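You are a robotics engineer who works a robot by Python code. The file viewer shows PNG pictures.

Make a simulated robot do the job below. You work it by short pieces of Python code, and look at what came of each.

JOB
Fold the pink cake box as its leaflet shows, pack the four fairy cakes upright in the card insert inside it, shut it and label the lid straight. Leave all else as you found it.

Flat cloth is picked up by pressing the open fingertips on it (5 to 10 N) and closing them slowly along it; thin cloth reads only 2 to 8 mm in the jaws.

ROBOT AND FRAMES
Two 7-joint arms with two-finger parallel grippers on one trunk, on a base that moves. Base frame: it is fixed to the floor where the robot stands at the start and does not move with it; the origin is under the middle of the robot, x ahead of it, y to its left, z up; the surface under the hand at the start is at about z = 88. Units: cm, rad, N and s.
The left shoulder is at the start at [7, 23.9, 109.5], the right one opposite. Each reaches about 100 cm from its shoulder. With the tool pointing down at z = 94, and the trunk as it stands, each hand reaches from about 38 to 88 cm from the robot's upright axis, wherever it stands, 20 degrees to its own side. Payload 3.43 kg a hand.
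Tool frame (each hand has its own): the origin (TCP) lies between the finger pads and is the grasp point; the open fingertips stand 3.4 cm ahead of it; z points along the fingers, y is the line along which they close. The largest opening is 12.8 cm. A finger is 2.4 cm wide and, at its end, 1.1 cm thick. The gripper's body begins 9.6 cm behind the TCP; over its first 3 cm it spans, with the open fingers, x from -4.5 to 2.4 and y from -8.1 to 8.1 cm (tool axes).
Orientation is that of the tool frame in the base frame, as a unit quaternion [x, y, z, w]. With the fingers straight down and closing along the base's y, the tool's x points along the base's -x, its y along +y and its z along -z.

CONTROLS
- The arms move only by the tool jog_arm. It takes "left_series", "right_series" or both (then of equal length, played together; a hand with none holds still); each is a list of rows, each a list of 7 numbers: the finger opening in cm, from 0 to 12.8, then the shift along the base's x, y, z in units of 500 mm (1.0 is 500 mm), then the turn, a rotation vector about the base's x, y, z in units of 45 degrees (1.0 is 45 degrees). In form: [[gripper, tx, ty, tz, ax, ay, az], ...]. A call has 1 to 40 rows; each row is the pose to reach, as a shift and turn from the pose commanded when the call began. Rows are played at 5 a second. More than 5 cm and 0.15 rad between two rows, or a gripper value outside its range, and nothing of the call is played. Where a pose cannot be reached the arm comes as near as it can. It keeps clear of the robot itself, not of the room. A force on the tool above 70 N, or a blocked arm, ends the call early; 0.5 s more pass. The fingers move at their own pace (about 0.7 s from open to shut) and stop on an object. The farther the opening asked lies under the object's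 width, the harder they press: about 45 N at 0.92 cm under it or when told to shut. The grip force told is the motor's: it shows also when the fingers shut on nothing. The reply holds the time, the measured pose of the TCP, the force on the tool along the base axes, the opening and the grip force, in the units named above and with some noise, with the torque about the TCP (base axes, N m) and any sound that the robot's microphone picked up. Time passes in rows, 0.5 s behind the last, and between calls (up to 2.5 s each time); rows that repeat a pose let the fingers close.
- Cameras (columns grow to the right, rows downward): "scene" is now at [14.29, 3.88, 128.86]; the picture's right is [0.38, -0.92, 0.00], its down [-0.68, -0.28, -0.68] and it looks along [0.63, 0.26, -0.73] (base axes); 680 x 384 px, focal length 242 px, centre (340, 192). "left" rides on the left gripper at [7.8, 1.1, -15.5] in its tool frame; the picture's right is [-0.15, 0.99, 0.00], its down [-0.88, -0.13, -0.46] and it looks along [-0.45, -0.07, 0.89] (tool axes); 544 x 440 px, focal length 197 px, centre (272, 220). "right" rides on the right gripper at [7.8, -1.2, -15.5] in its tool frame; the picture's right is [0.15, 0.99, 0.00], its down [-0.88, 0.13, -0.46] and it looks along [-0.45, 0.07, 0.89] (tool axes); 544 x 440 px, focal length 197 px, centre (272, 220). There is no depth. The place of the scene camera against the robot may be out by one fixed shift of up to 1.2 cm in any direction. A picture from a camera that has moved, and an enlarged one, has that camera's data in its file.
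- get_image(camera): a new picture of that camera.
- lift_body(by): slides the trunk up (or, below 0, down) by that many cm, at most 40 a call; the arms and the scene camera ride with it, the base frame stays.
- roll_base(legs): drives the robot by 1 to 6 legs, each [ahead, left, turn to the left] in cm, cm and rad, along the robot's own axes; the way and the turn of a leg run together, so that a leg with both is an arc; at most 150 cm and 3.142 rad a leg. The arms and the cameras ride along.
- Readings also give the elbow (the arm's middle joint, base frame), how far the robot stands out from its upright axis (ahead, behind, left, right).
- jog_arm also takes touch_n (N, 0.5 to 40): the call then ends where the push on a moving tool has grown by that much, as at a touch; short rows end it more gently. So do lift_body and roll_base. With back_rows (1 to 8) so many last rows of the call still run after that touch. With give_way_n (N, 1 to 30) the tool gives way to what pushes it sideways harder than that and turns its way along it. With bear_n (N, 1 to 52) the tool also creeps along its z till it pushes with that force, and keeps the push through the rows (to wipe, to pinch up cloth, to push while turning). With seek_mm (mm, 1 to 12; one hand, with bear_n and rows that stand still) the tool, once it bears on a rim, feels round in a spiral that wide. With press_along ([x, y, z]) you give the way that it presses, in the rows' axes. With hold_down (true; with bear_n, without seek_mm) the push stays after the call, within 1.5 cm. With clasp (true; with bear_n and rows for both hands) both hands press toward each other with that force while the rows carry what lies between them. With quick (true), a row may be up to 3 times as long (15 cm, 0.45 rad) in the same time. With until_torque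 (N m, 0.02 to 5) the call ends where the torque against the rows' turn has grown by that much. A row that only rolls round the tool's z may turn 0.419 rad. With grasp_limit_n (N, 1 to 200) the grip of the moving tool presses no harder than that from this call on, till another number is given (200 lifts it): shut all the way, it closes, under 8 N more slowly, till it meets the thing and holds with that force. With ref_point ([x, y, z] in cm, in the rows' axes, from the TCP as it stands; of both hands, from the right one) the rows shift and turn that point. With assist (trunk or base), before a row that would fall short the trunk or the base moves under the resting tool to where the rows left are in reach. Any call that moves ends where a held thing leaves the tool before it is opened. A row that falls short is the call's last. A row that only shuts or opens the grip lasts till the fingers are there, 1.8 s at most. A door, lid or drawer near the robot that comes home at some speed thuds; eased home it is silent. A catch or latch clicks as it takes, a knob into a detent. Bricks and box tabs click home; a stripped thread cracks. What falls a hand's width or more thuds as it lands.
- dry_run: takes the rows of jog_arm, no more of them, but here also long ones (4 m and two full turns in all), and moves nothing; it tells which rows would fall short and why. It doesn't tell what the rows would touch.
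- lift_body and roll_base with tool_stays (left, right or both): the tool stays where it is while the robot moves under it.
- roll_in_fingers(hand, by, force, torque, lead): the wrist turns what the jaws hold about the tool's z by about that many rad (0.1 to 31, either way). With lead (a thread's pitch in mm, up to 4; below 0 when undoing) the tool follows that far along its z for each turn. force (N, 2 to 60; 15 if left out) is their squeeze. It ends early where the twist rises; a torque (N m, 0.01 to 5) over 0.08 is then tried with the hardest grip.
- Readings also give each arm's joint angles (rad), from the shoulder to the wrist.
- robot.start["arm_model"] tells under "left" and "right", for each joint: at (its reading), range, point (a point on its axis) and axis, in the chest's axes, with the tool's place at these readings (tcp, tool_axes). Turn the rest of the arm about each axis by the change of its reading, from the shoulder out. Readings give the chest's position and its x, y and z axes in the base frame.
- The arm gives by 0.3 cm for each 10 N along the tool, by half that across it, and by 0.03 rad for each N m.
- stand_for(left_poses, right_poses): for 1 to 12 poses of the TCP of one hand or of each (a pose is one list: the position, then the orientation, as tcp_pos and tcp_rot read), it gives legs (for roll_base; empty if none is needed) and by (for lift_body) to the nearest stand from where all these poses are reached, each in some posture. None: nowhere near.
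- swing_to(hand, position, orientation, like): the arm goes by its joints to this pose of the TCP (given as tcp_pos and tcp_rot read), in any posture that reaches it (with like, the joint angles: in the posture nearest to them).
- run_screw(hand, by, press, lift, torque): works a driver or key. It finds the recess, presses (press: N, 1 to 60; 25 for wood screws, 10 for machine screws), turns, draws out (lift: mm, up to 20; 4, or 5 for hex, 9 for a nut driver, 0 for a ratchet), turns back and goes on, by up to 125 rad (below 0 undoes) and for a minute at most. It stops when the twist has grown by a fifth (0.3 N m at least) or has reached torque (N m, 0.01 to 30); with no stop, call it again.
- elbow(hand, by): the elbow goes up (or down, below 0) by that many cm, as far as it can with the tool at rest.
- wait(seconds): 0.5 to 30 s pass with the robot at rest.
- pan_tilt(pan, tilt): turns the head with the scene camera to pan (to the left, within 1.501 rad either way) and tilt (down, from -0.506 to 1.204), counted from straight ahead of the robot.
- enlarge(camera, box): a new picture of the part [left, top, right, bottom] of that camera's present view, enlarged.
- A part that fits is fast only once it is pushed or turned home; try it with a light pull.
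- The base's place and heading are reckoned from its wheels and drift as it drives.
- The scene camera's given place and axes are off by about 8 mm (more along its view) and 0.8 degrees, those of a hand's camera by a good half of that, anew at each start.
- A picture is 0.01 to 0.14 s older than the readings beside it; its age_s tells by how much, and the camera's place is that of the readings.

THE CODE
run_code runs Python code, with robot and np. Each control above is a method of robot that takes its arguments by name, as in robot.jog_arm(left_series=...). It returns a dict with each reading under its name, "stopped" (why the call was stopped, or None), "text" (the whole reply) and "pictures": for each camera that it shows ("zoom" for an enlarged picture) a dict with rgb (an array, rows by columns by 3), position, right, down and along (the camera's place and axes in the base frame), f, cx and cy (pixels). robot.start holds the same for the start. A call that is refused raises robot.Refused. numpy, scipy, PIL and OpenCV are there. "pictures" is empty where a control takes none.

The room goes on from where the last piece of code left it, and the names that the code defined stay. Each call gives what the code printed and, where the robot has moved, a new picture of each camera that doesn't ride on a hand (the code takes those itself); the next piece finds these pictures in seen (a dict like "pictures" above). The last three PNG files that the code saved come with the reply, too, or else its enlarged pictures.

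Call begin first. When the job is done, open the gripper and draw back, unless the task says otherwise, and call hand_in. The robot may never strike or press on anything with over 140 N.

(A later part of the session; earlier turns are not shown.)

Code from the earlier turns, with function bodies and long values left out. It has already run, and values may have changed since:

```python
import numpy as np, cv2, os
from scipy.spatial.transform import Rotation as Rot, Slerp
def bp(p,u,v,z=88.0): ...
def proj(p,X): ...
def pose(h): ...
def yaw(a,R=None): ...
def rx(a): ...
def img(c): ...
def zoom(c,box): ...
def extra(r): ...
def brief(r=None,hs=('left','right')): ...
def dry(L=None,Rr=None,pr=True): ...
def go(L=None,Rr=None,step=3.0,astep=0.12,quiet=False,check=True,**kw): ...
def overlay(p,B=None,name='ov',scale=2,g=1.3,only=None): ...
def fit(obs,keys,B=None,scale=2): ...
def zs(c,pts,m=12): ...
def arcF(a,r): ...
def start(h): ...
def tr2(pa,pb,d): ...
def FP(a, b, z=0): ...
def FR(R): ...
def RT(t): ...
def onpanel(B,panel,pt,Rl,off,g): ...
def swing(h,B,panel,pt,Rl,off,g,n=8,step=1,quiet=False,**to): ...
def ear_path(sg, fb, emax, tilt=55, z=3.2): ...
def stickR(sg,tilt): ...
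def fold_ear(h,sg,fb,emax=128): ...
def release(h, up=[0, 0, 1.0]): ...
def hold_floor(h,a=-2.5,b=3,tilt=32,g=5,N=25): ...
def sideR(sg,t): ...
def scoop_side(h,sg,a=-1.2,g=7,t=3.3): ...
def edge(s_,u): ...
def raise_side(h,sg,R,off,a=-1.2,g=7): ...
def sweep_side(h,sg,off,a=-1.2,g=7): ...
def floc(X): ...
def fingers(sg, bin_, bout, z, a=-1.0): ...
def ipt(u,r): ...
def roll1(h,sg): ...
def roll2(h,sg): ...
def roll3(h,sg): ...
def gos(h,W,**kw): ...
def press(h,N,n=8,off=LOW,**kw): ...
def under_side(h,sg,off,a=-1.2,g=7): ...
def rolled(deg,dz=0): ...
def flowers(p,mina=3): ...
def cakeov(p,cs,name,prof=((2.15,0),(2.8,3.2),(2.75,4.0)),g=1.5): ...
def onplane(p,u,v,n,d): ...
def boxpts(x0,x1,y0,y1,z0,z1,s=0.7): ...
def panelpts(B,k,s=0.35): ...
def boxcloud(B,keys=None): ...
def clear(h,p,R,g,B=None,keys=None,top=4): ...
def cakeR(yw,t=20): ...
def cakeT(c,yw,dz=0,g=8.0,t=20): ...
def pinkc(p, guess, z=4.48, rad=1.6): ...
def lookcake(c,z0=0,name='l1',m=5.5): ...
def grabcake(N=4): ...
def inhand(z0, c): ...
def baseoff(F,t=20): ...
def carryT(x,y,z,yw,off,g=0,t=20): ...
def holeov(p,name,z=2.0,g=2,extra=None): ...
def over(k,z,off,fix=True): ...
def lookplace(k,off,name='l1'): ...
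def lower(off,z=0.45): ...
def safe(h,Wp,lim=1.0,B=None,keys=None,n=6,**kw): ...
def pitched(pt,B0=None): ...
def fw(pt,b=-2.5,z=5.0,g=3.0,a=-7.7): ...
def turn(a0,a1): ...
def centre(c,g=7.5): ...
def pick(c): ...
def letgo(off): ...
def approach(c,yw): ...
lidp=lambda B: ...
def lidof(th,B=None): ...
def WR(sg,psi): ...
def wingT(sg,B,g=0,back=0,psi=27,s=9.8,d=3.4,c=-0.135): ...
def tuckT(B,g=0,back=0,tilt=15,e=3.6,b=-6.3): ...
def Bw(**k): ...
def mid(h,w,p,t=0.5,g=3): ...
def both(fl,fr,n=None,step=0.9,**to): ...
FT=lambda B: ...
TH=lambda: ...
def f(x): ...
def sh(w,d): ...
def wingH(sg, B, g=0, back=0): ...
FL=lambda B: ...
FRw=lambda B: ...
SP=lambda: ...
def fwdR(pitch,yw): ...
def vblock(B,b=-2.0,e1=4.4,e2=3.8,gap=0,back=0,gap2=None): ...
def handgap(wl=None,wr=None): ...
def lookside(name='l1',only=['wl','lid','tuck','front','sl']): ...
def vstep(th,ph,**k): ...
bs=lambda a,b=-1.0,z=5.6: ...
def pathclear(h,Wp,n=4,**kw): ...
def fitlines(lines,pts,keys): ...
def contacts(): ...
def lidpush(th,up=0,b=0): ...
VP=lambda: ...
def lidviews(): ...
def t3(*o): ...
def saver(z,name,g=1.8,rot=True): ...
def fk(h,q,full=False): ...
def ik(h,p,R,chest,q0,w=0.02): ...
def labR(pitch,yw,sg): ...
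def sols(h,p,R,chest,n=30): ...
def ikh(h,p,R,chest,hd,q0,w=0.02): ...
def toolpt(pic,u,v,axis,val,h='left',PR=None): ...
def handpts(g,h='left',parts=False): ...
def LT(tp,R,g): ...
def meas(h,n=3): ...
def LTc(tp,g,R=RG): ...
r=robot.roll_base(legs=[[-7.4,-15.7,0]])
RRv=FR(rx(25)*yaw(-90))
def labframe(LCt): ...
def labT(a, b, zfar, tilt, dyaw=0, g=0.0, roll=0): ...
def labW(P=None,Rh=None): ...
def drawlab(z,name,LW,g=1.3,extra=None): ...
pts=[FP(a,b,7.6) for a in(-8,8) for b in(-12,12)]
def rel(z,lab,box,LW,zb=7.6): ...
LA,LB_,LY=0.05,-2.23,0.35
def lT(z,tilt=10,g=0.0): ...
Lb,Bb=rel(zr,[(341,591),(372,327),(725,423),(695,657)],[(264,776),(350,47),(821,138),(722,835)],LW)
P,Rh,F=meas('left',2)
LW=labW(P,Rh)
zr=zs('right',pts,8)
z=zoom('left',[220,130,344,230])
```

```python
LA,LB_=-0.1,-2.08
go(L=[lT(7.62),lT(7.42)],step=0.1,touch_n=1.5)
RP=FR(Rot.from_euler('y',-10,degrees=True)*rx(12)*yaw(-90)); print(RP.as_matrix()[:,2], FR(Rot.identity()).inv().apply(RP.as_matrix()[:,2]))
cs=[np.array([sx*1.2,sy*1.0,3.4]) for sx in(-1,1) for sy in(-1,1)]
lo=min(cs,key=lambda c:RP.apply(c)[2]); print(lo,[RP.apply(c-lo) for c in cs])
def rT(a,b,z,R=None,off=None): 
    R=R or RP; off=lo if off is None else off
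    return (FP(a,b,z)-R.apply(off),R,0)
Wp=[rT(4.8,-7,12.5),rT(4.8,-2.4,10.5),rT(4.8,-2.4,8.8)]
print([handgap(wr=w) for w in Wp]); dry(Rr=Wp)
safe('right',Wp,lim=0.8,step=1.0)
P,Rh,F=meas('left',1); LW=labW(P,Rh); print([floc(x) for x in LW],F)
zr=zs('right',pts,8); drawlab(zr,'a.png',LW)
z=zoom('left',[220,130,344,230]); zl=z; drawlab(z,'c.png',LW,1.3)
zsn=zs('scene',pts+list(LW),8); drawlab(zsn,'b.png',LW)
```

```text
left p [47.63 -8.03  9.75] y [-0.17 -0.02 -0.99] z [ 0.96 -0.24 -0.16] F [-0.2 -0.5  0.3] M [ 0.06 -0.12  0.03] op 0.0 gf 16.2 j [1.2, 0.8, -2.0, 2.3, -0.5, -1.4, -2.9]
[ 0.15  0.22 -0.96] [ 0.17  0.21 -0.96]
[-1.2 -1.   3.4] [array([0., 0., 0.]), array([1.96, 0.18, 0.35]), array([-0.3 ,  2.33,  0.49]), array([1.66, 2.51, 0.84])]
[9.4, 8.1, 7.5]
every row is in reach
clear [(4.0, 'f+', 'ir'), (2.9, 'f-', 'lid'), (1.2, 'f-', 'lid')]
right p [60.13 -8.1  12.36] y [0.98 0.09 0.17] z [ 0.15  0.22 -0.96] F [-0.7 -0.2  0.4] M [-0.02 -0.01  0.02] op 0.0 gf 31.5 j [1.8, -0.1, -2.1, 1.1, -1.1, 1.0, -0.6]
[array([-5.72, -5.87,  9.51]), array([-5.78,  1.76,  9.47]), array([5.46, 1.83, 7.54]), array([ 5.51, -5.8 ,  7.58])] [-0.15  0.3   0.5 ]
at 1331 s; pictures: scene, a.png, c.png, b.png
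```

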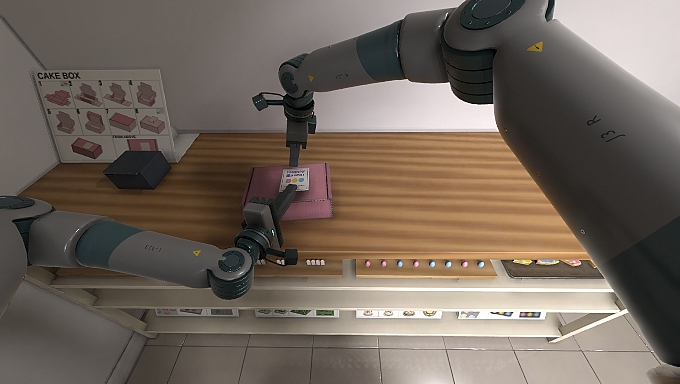

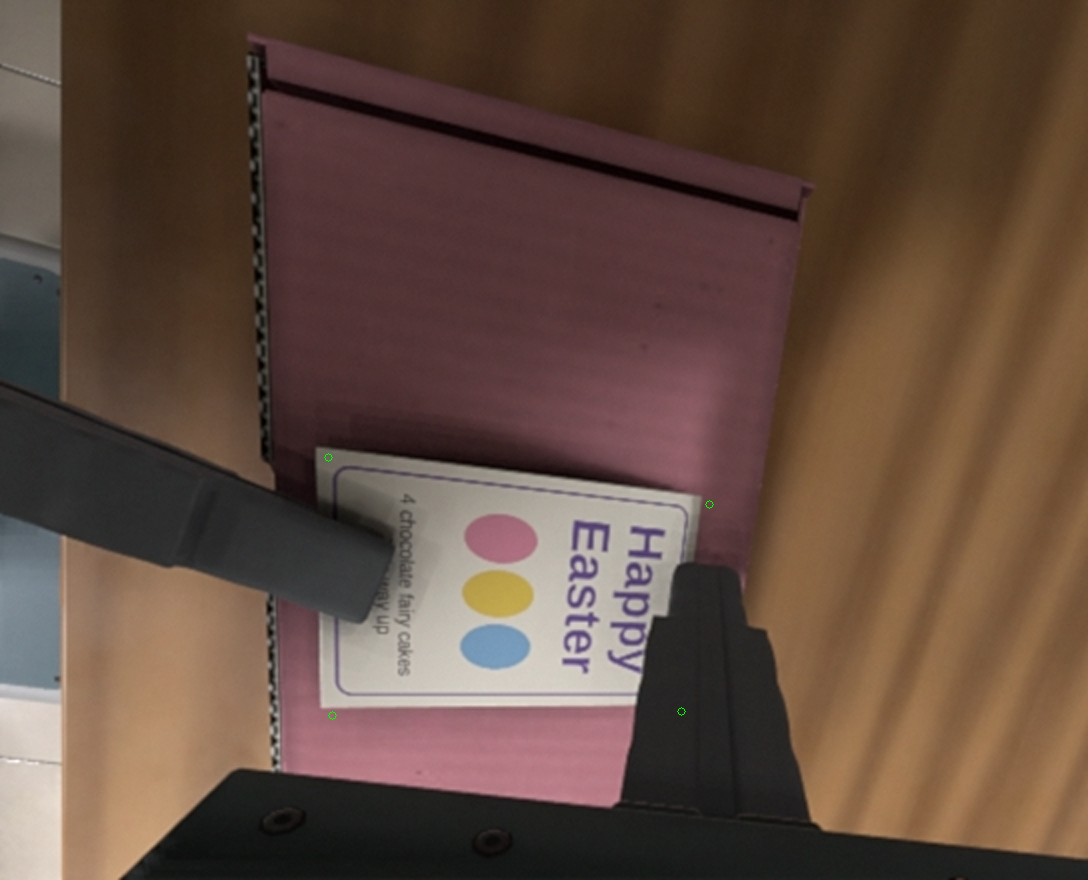

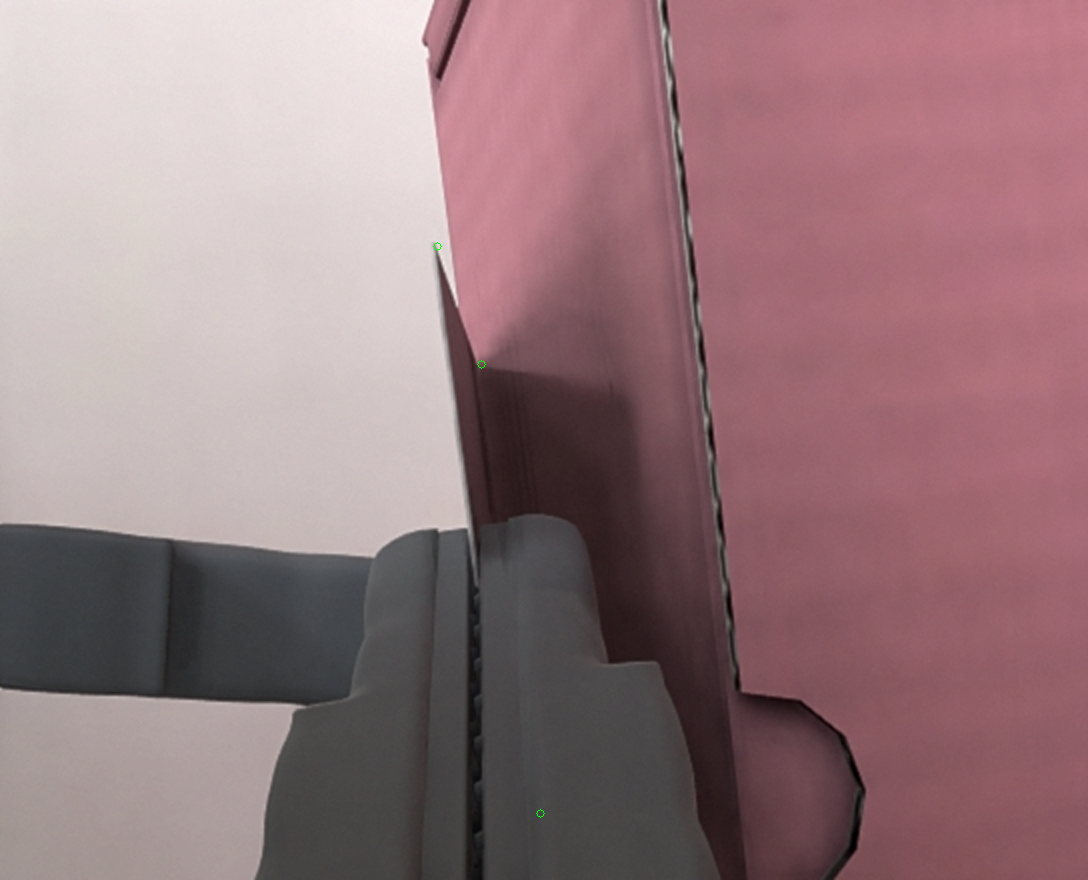

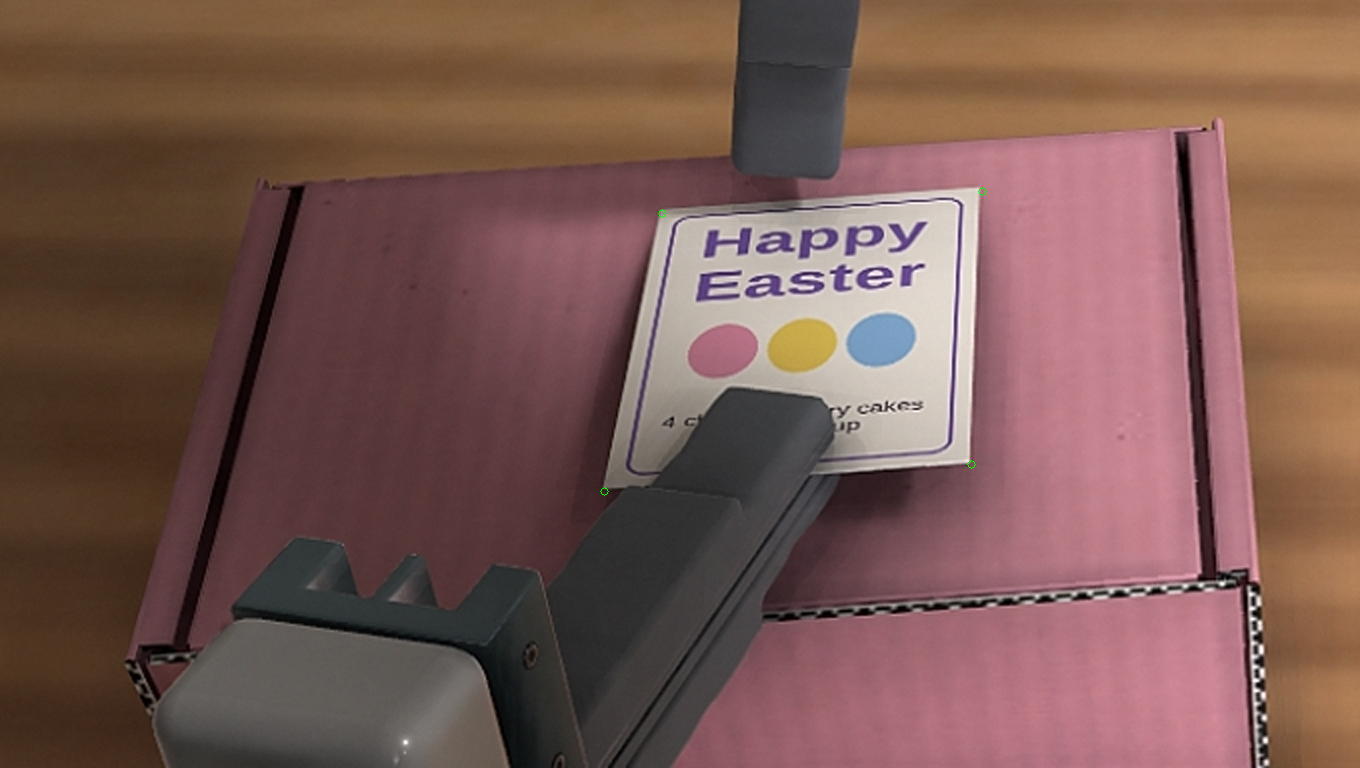

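```python
go(Rr=[rT(4.1,-2.4,8.8)],step=0.4,quiet=True)
go(Rr=[rT(4.1,-2.4,7.5)],step=0.1,touch_n=1.5)
P,Rh,F=meas('right',1); print(floc(P+Rh.apply(lo)),F)
zsn=zs('scene',pts+list(LW),8); drawlab(zsn,'b.png',LW)
z=zoom('left',[220,130,344,230]); zl=z; drawlab(z,'c.png',LW,1.3)
brief()
```

```text
right p [59.42 -8.12 11.56] y [0.98 0.09 0.17] z [ 0.15  0.22 -0.96] F [-0.6  0.2  0.8] M [-0.01  0.02 -0.03] op 0.0 gf 32.1 j [1.8, -0.1, -2.1, 1.1, -1.1, 0.9, -0.6]
STOPPED: stopped in row 11 (right hand): the force on the tool changed by as much as was asked; the commanded pose now 
[ 4.11 -2.33  7.88] [-0.79 -0.42  1.26]
left p [47.64 -8.02  9.74] y [-0.17 -0.02 -0.99] z [ 0.96 -0.24 -0.16] F [0.5 0.2 0.6] M [ 0.06 -0.04  0.02] op 0.0 gf 16.4 j [1.2, 0.8, -2.0, 2.3, -0.5, -1.4, -2.8]
right p [59.43 -8.12 11.57] y [0.98 0.09 0.17] z [ 0.15  0.22 -0.96] F [-0.3  1.1  0.9] M [-0.02  0.    0.04] op 0.0 gf 32.2 j [1.8, -0.1, -2.1, 1.1, -1.1, 0.9, -0.6]
at 1335 s; pictures: scene, b.png, c.png
```

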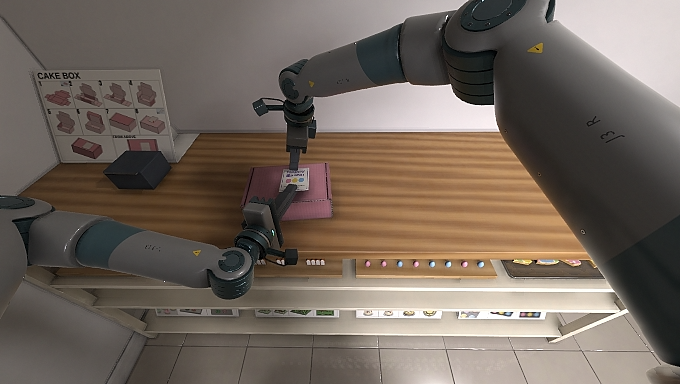

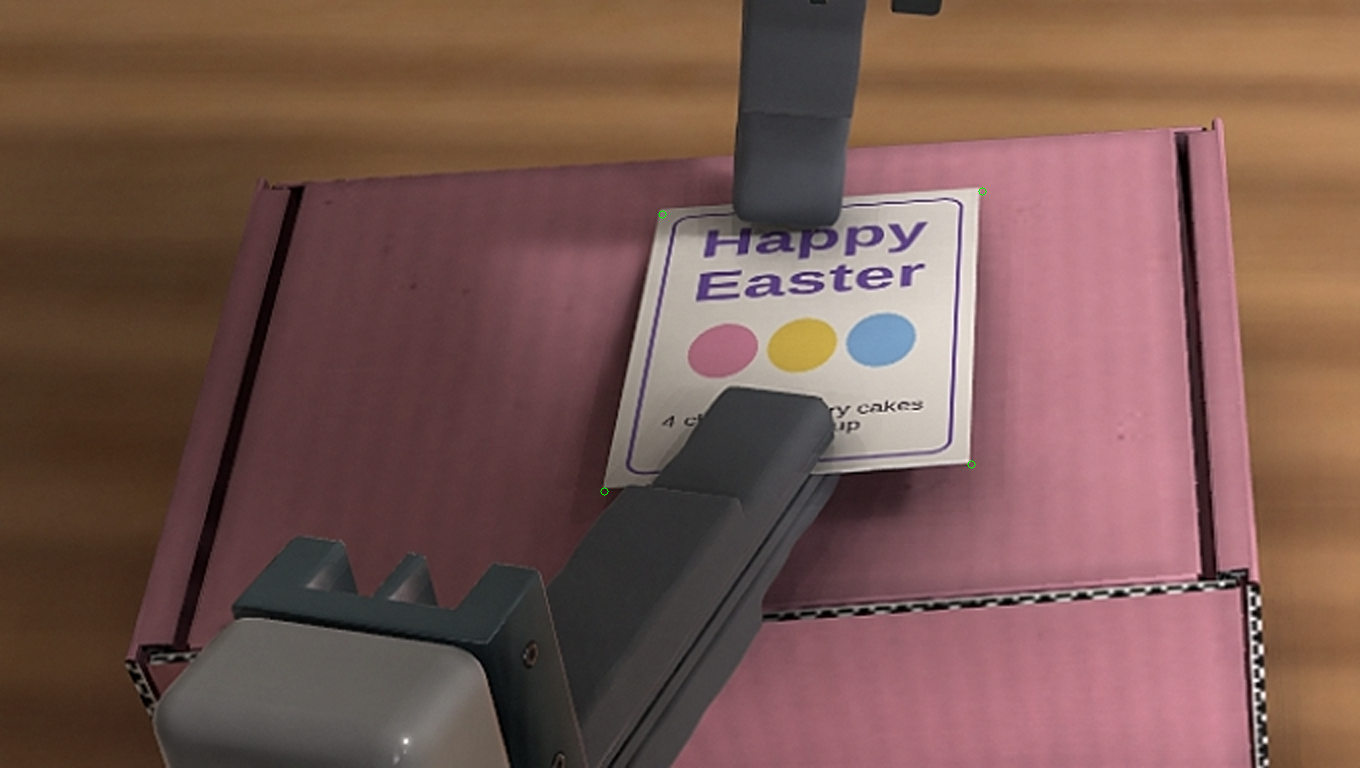

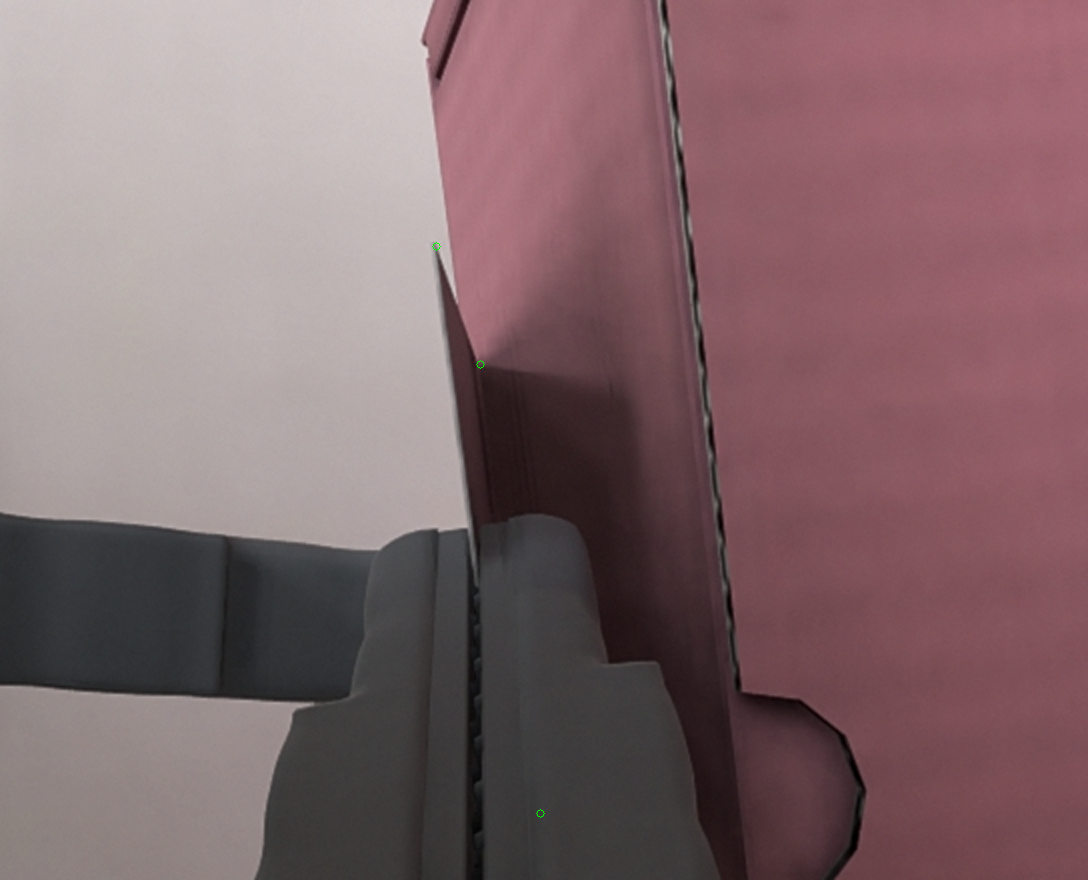

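```python
press('right',3.0,n=6,off=list(lo),hold_down=True)
w0=lT(7.42); back=FR(Rot.identity()).apply([-1,0,0])
def wl(d,dz,g): return (w0[0]+back*d+np.array([0,0,dz]),w0[1],g)
go(L=[wl(0,0.1,0.4),wl(0,0.2,0.7),wl(0,0.2,0.7)])
z=zoom('left',[220,130,344,230]); drawlab(z,'a.png',LW,1.3)
go(L=[wl(1.0,0.2,0.7)],step=0.15)
brief()
zsn=zs('scene',pts+list(LW),8); drawlab(zsn,'b.png',LW)
z=zoom('left',[220,130,344,230]); drawlab(z,'c.png',LW,1.3)
```

```text
3.0 [ 4.09 -2.32  7.83] F [-0.3 -0.5  3.2] None
left p [47.72 -7.97 10.07] y [-0.17 -0.02 -0.99] z [ 0.96 -0.24 -0.16] F [-0.2 -1.  -1.6] M [0.06 0.02 0.02] op 0.82 gf 0.0 j [1.2, 0.8, -2.0, 2.3, -0.5, -1.4, -2.8]
left p [46.84 -8.04  9.97] y [-0.17 -0.02 -0.98] z [ 0.96 -0.24 -0.16] F [-0.5 -0.2  0.6] M [0.04 0.   0.  ] op 0.82 gf 0.6 j [1.2, 0.8, -2.0, 2.4, -0.5, -1.4, -2.9]
left p [46.84 -8.04  9.97] y [-0.17 -0.02 -0.98] z [ 0.96 -0.24 -0.16] F [-0.5 -0.2  0.6] M [0.04 0.   0.  ] op 0.82 gf 0.6 j [1.2, 0.8, -2.0, 2.4, -0.5, -1.4, -2.9]
right p [59.45 -8.23 11.54] y [0.98 0.09 0.17] z [ 0.15  0.22 -0.96] F [-0.9  0.4  3.6] M [ 0.01  0.05 -0.01] op 0.0 gf 32.3 j [1.8, -0.1, -2.1, 1.1, -1.1, 0.9, -0.6]
at 1339 s; pictures: scene, a.png, b.png, c.png
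```

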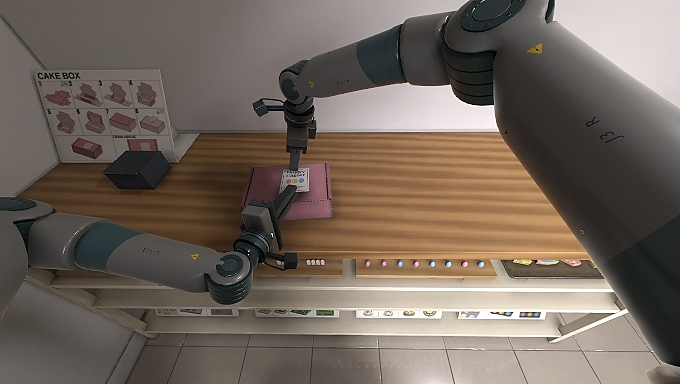

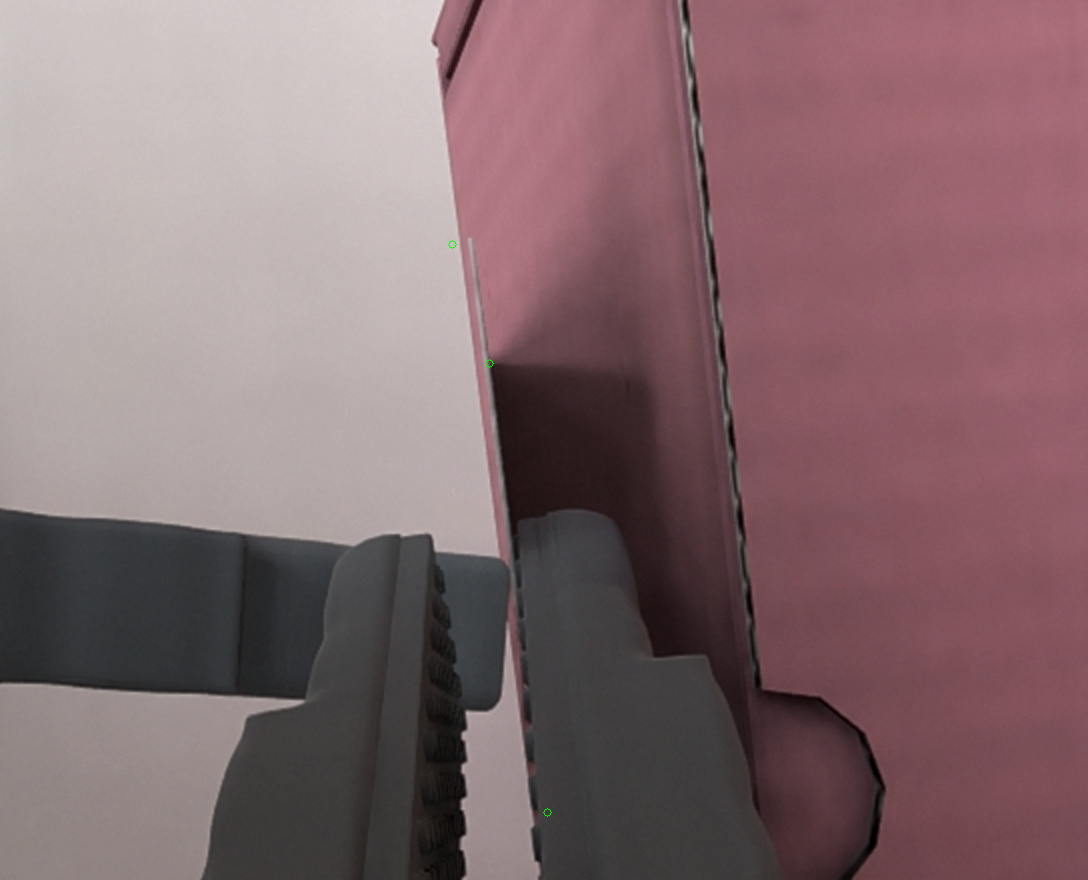

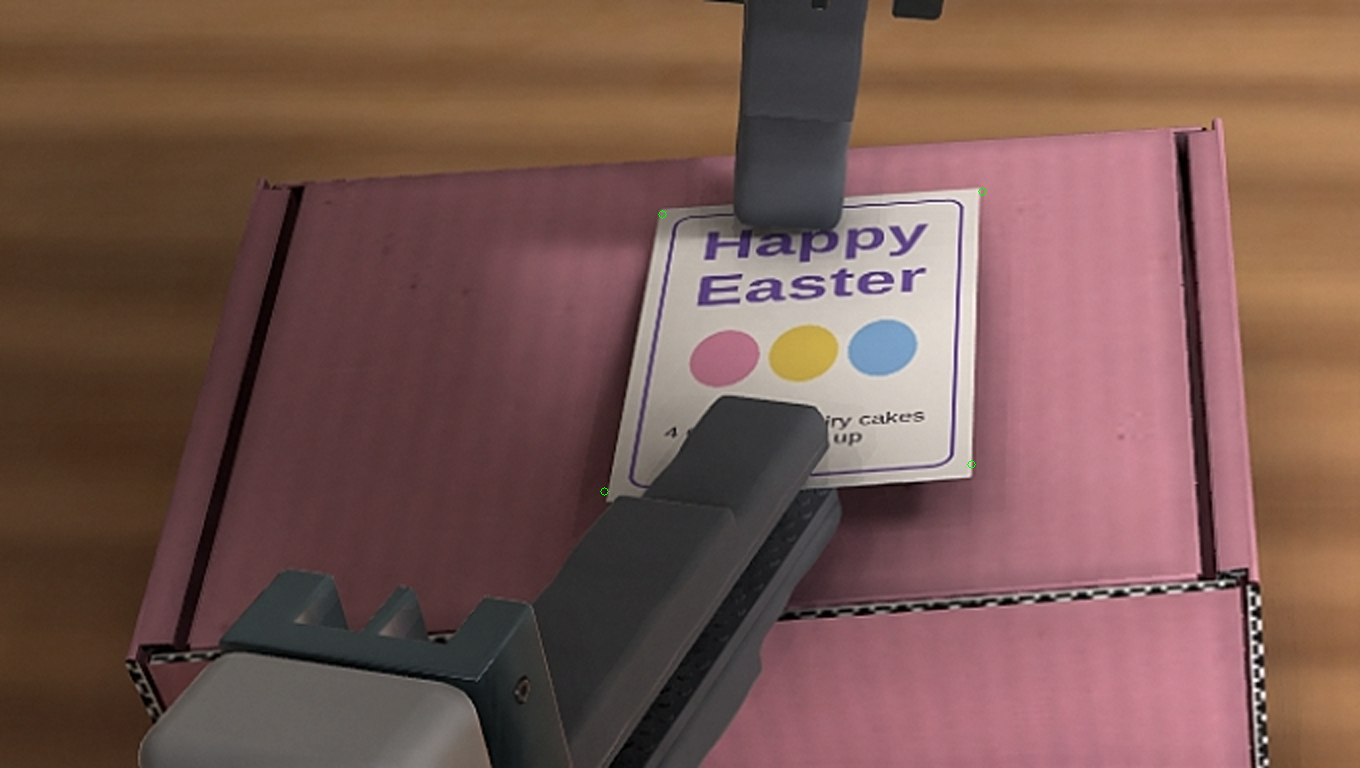

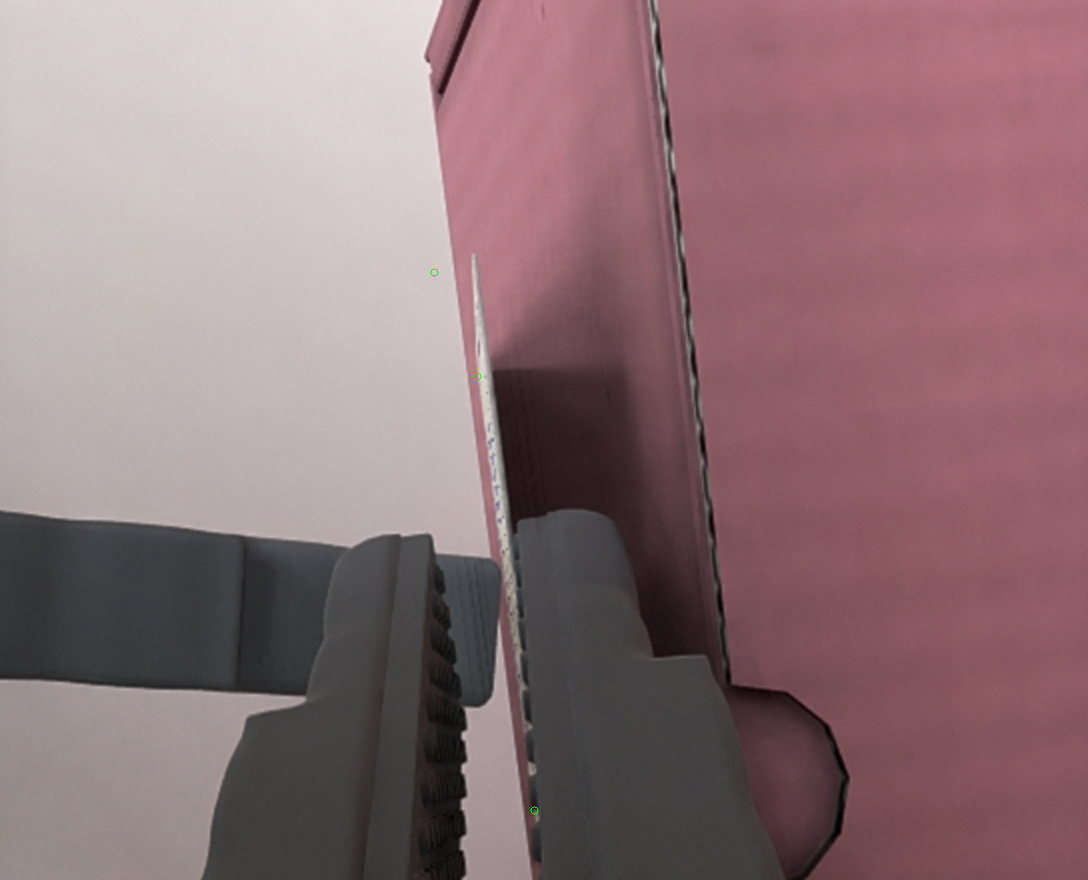

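```python
go(L=[wl(3.0,0.2,0.7)],step=0.12)
print(extra(r) if False else '')
brief()
zsn=zs('scene',pts+list(LW),8); drawlab(zsn,'b.png',LW)
z=zoom('left',[220,130,344,230]); drawlab(z,'c.png',LW,1.3)
```

```text
left p [44.68 -8.19  9.97] y [-0.17 -0.02 -0.98] z [ 0.96 -0.24 -0.16] F [ 0.7  0.2 -0.1] M [-0.01 -0.03  0.02] op 0.82 gf 0.1 j [1.2, 0.8, -2.0, 2.4, -0.5, -1.5, -2.9]

left p [44.68 -8.19  9.97] y [-0.17 -0.02 -0.98] z [ 0.96 -0.24 -0.16] F [ 0.7  0.2 -0.1] M [-0.01 -0.03  0.02] op 0.82 gf 0.1 j [1.2, 0.8, -2.0, 2.4, -0.5, -1.5, -2.9]
right p [59.44 -8.16 11.38] y [0.98 0.09 0.17] z [ 0.15  0.22 -0.96] F [-1.5 -0.1  2.1] M [ 0.02  0.03 -0.02] op 0.0 gf 32.0 j [1.8, -0.1, -2.1, 1.1, -1.1, 0.9, -0.6]
at 1343 s; pictures: scene, b.png, c.png
```

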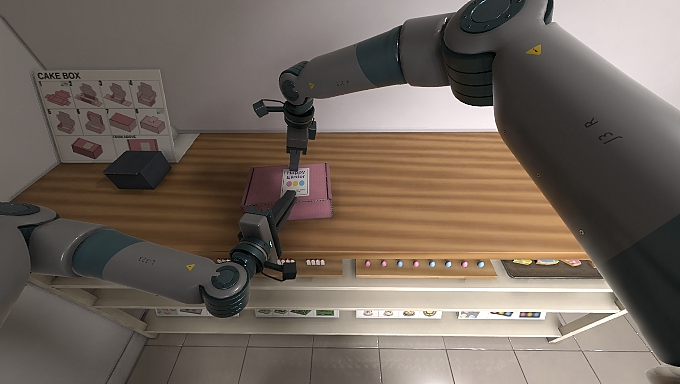

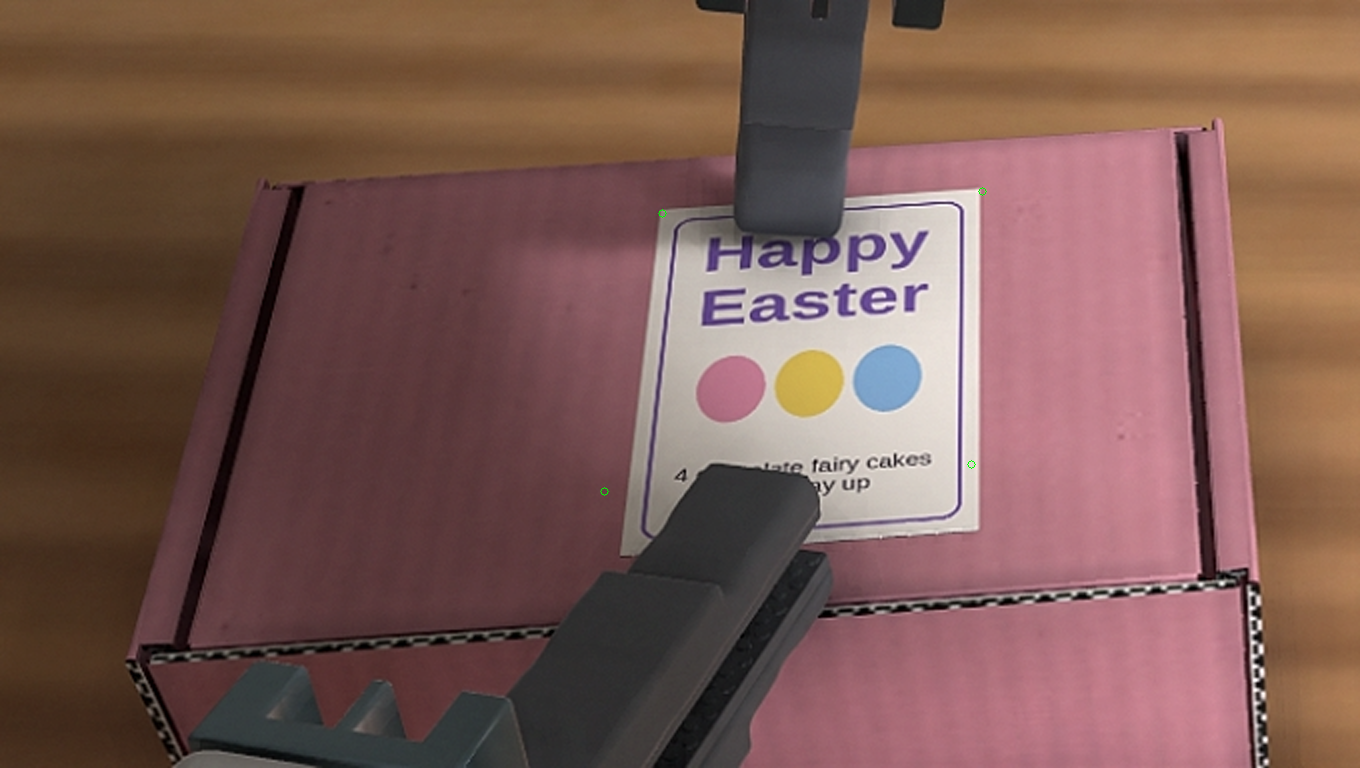

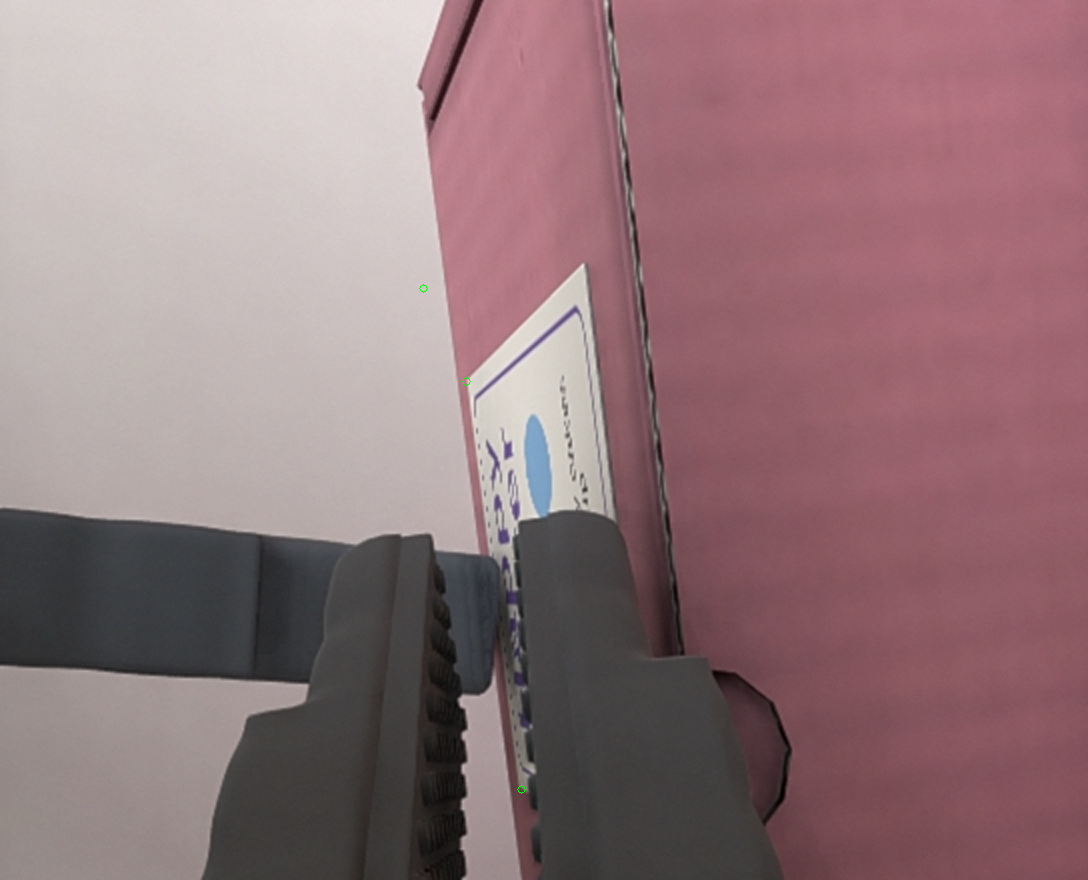

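```python
go(L=[wl(5.0,0.5,0.7),wl(6.5,1.0,0.7)],step=0.5)
release('right',up=[0,0,1.5])
safe('right',[rT(4.1,-5,11.5),([55.5,-19,15],RRv,0)],lim=1.5,step=1.5)
zr=zs('right',pts,8); drawlab(zr,'a.png',[])
zsn=zs('scene',pts,8); drawlab(zsn,'b.png',[])
```

```text
left p [41.28 -8.66 10.84] y [-0.17 -0.02 -0.98] z [ 0.96 -0.24 -0.16] F [ 0.5 -0.3 -0.5] M [-0.02 -0.01  0.01] op 0.82 gf 0.0 j [1.2, 0.8, -2.0, 2.5, -0.6, -1.6, -2.9]
clear [(1.8, 'f-', 'lid'), (3.8, 'f-', 'ir')]
right p [ 55.45 -18.96  14.95] y [1.   0.09 0.  ] z [-0.03  0.42 -0.91] F [-0.2  0.5 -0.4] M [ 0.01 -0.    0.02] op 0.0 gf 31.9 j [1.8, 0.3, -2.0, 1.4, -1.0, 0.9, -0.8]
at 1349 s; pictures: scene, a.png, b.png
```

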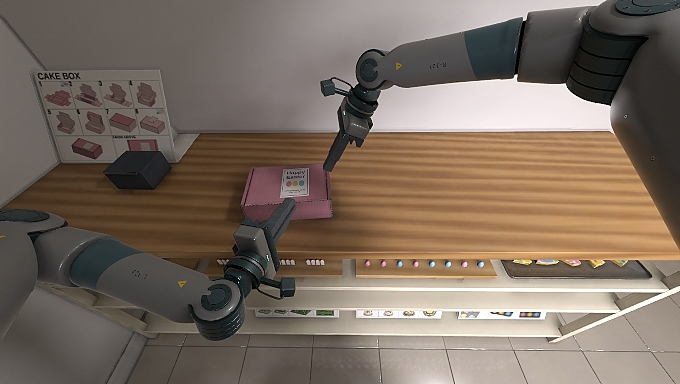

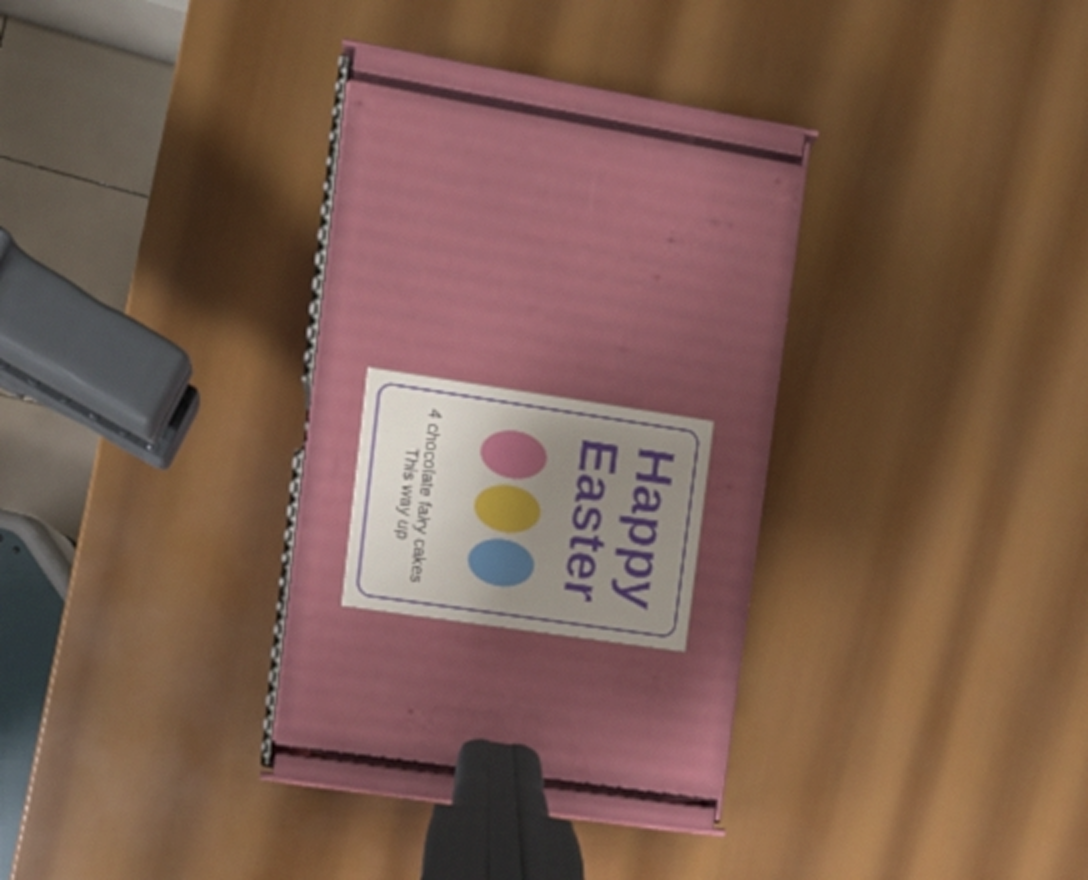

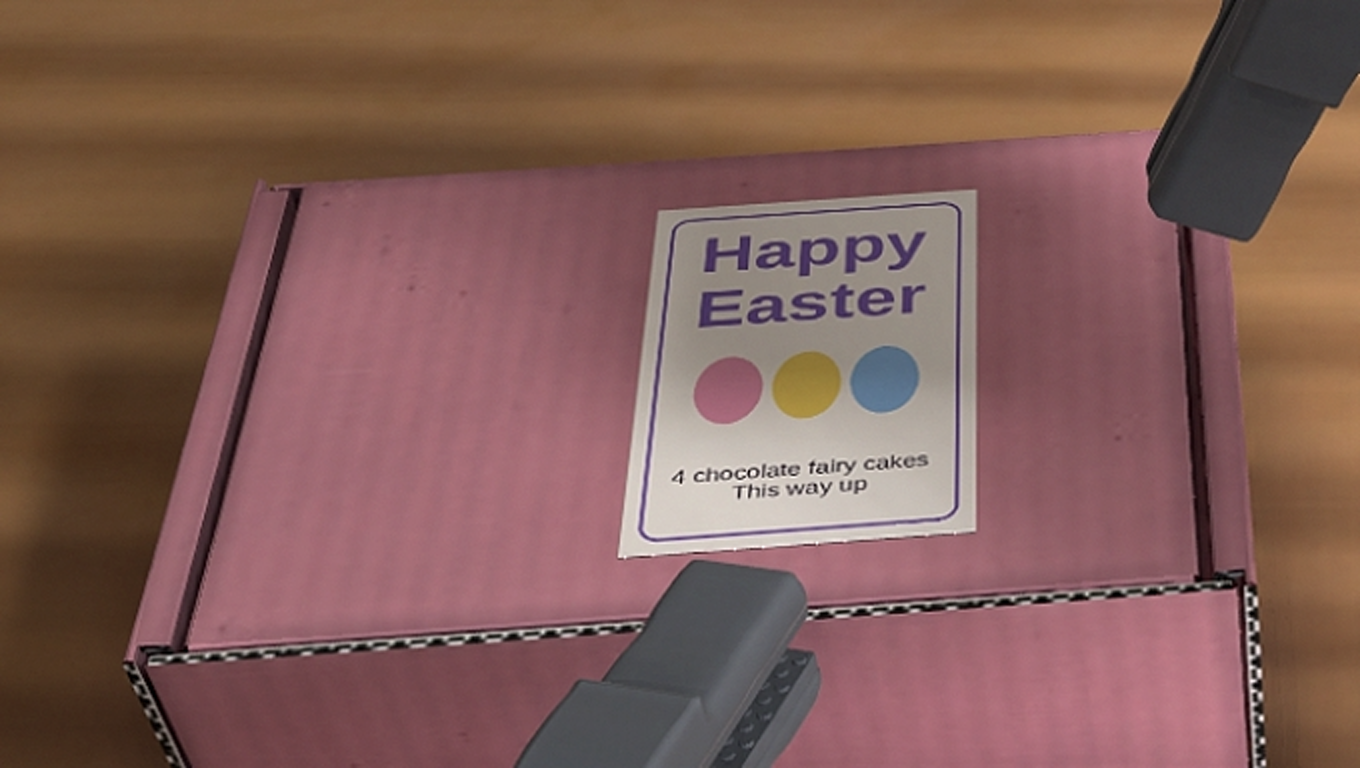

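```python
LW0=np.array([[0,0,7.65]]*4)
_=rel(zr,[(341,605),(367,367),(714,421),(685,652)],[(260,777),(342,41),(819,131),(724,835)],LW0)
z=zoom('left',[230,130,354,230]); drawlab(z,'a.png',[],1.3)
def dab(a,b,N,n=7):
    safe('right',[rT(a,b,9.0)],lim=0.8,step=1.0,quiet=True)
    go(Rr=[rT(a,b,7.4)],step=0.12,touch_n=1.5,quiet=True)
    P,Rh=pose('right'); z0=floc(P+Rh.apply(lo))[2]
    print('touch',round(z0,2),end=' ')
    press('right',N,n=n,off=list(lo))
    release('right',up=[0,0,1.3])
print(handgap(wr=rT(-4.8,-2.4,7.6)))
safe('right',[rT(3.5,-6,11.5)],lim=1.5,step=1.5,quiet=True)
dab(3.5,-2.4,6.0)
dab(-0.3,-2.4,4.0)
z=zoom('left',[230,130,354,230]); drawlab(z,'b.png',[],1.3)
```

```text
label (array([-0.4 , -1.81]), np.float64(0.43), np.float64(0.36), np.float64(11.43), np.float64(7.61))
box (array([-0.27,  0.17]), np.float64(0.2), np.float64(0.03), np.float64(15.58), np.float64(23.29))
3.5
clear [(3.8, 'f-', 'ir')]
clear [(1.4, 'f-', 'lid')]
touch 7.56 6.0 [ 3.46 -2.46  7.51] F [ 2.4 -0.2  4.9] None
clear [(1.0, 'f-', 'lid')]
touch 7.44 4.0 [-0.29 -2.39  7.22] F [-1.   0.5  3.6] None
at 1365 s; pictures: scene, a.png, b.png
```

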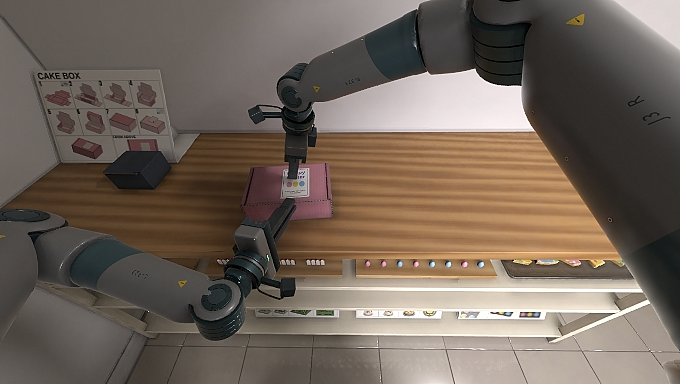

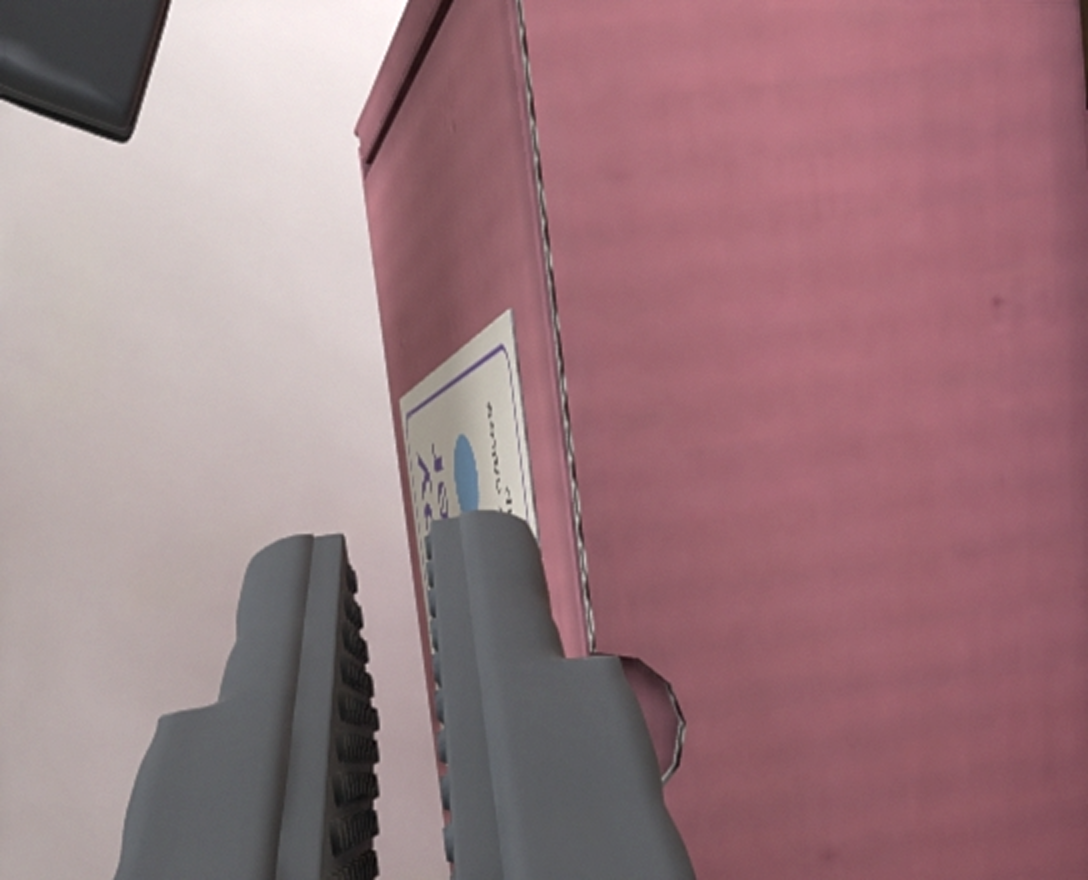

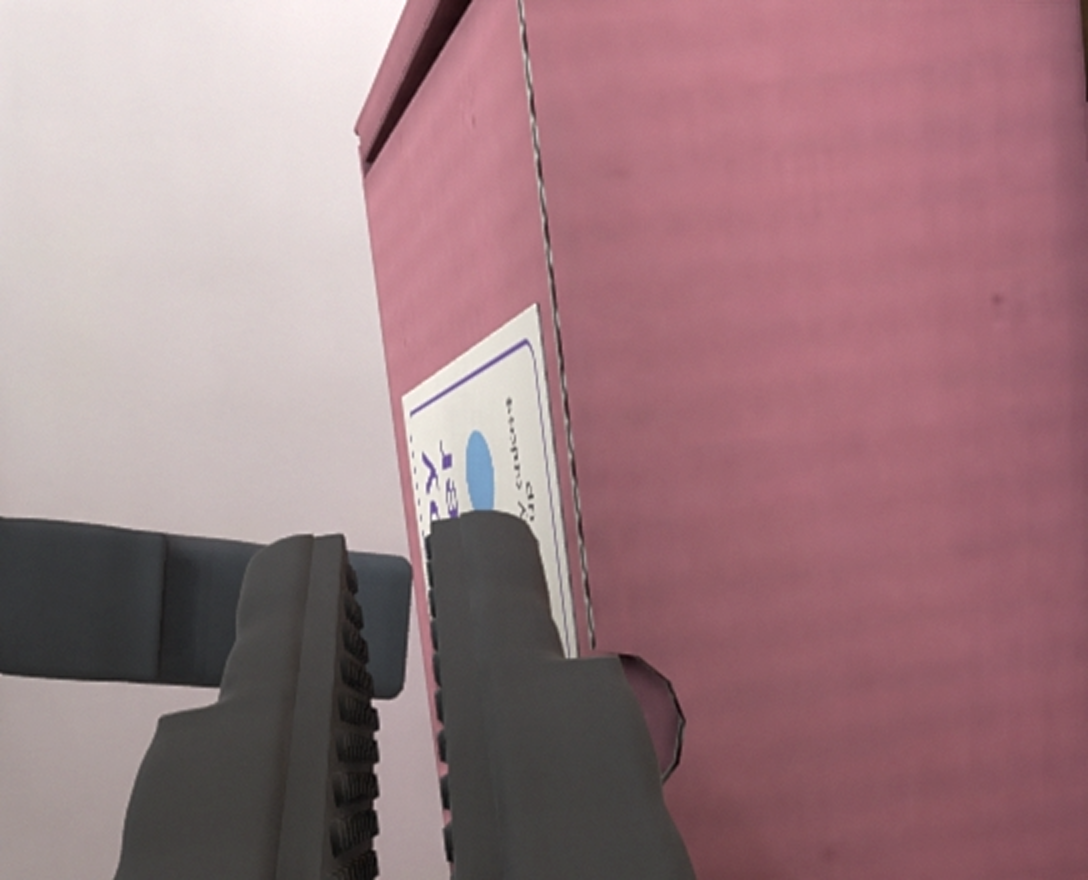

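```python
def dab(a,b,N,n=7,zlo=6.7):
    safe('right',[rT(a,b,8.8)],lim=0.6,step=1.0,quiet=True)
    go(Rr=[rT(a,b,7.7)],step=0.3,quiet=True)
    go(Rr=[rT(a,b,zlo)],step=0.1,touch_n=1.5,quiet=True)
    P,Rh=pose('right'); z0=floc(P+Rh.apply(lo))[2]
    print('touch',round(z0,2),end=' ')
    press('right',N,n=n,off=list(lo))
    release('right',up=[0,0,1.6])
dab(4.2,-4.9,5.0)
dab(4.2,0.6,5.0)
z=zoom('left',[230,130,354,230]); drawlab(z,'a.png',[],1.3)
dab(-4.3,-2.2,3.0)
z=zoom('left',[230,130,354,230]); drawlab(z,'b.png',[],1.3)
zsn=zs('scene',pts,8); drawlab(zsn,'c.png',[])
```

```text
clear [(1.0, 'f-', 'lid')]
touch 7.47 5.0 [ 4.33 -4.71  7.42] F [-0.1  0.8  4.5] None
clear [(1.1, 'f-', 'lid')]
touch 7.44 5.0 [4.16 0.69 7.38] F [0.8 0.6 4. ] None
clear [(1.0, 'f-', 'lid')]
touch 7.18 3.0 [-4.29 -2.35  7.15] F [-0.4  0.5  2.3] None
at 1389 s; pictures: scene, a.png, b.png, c.png
```

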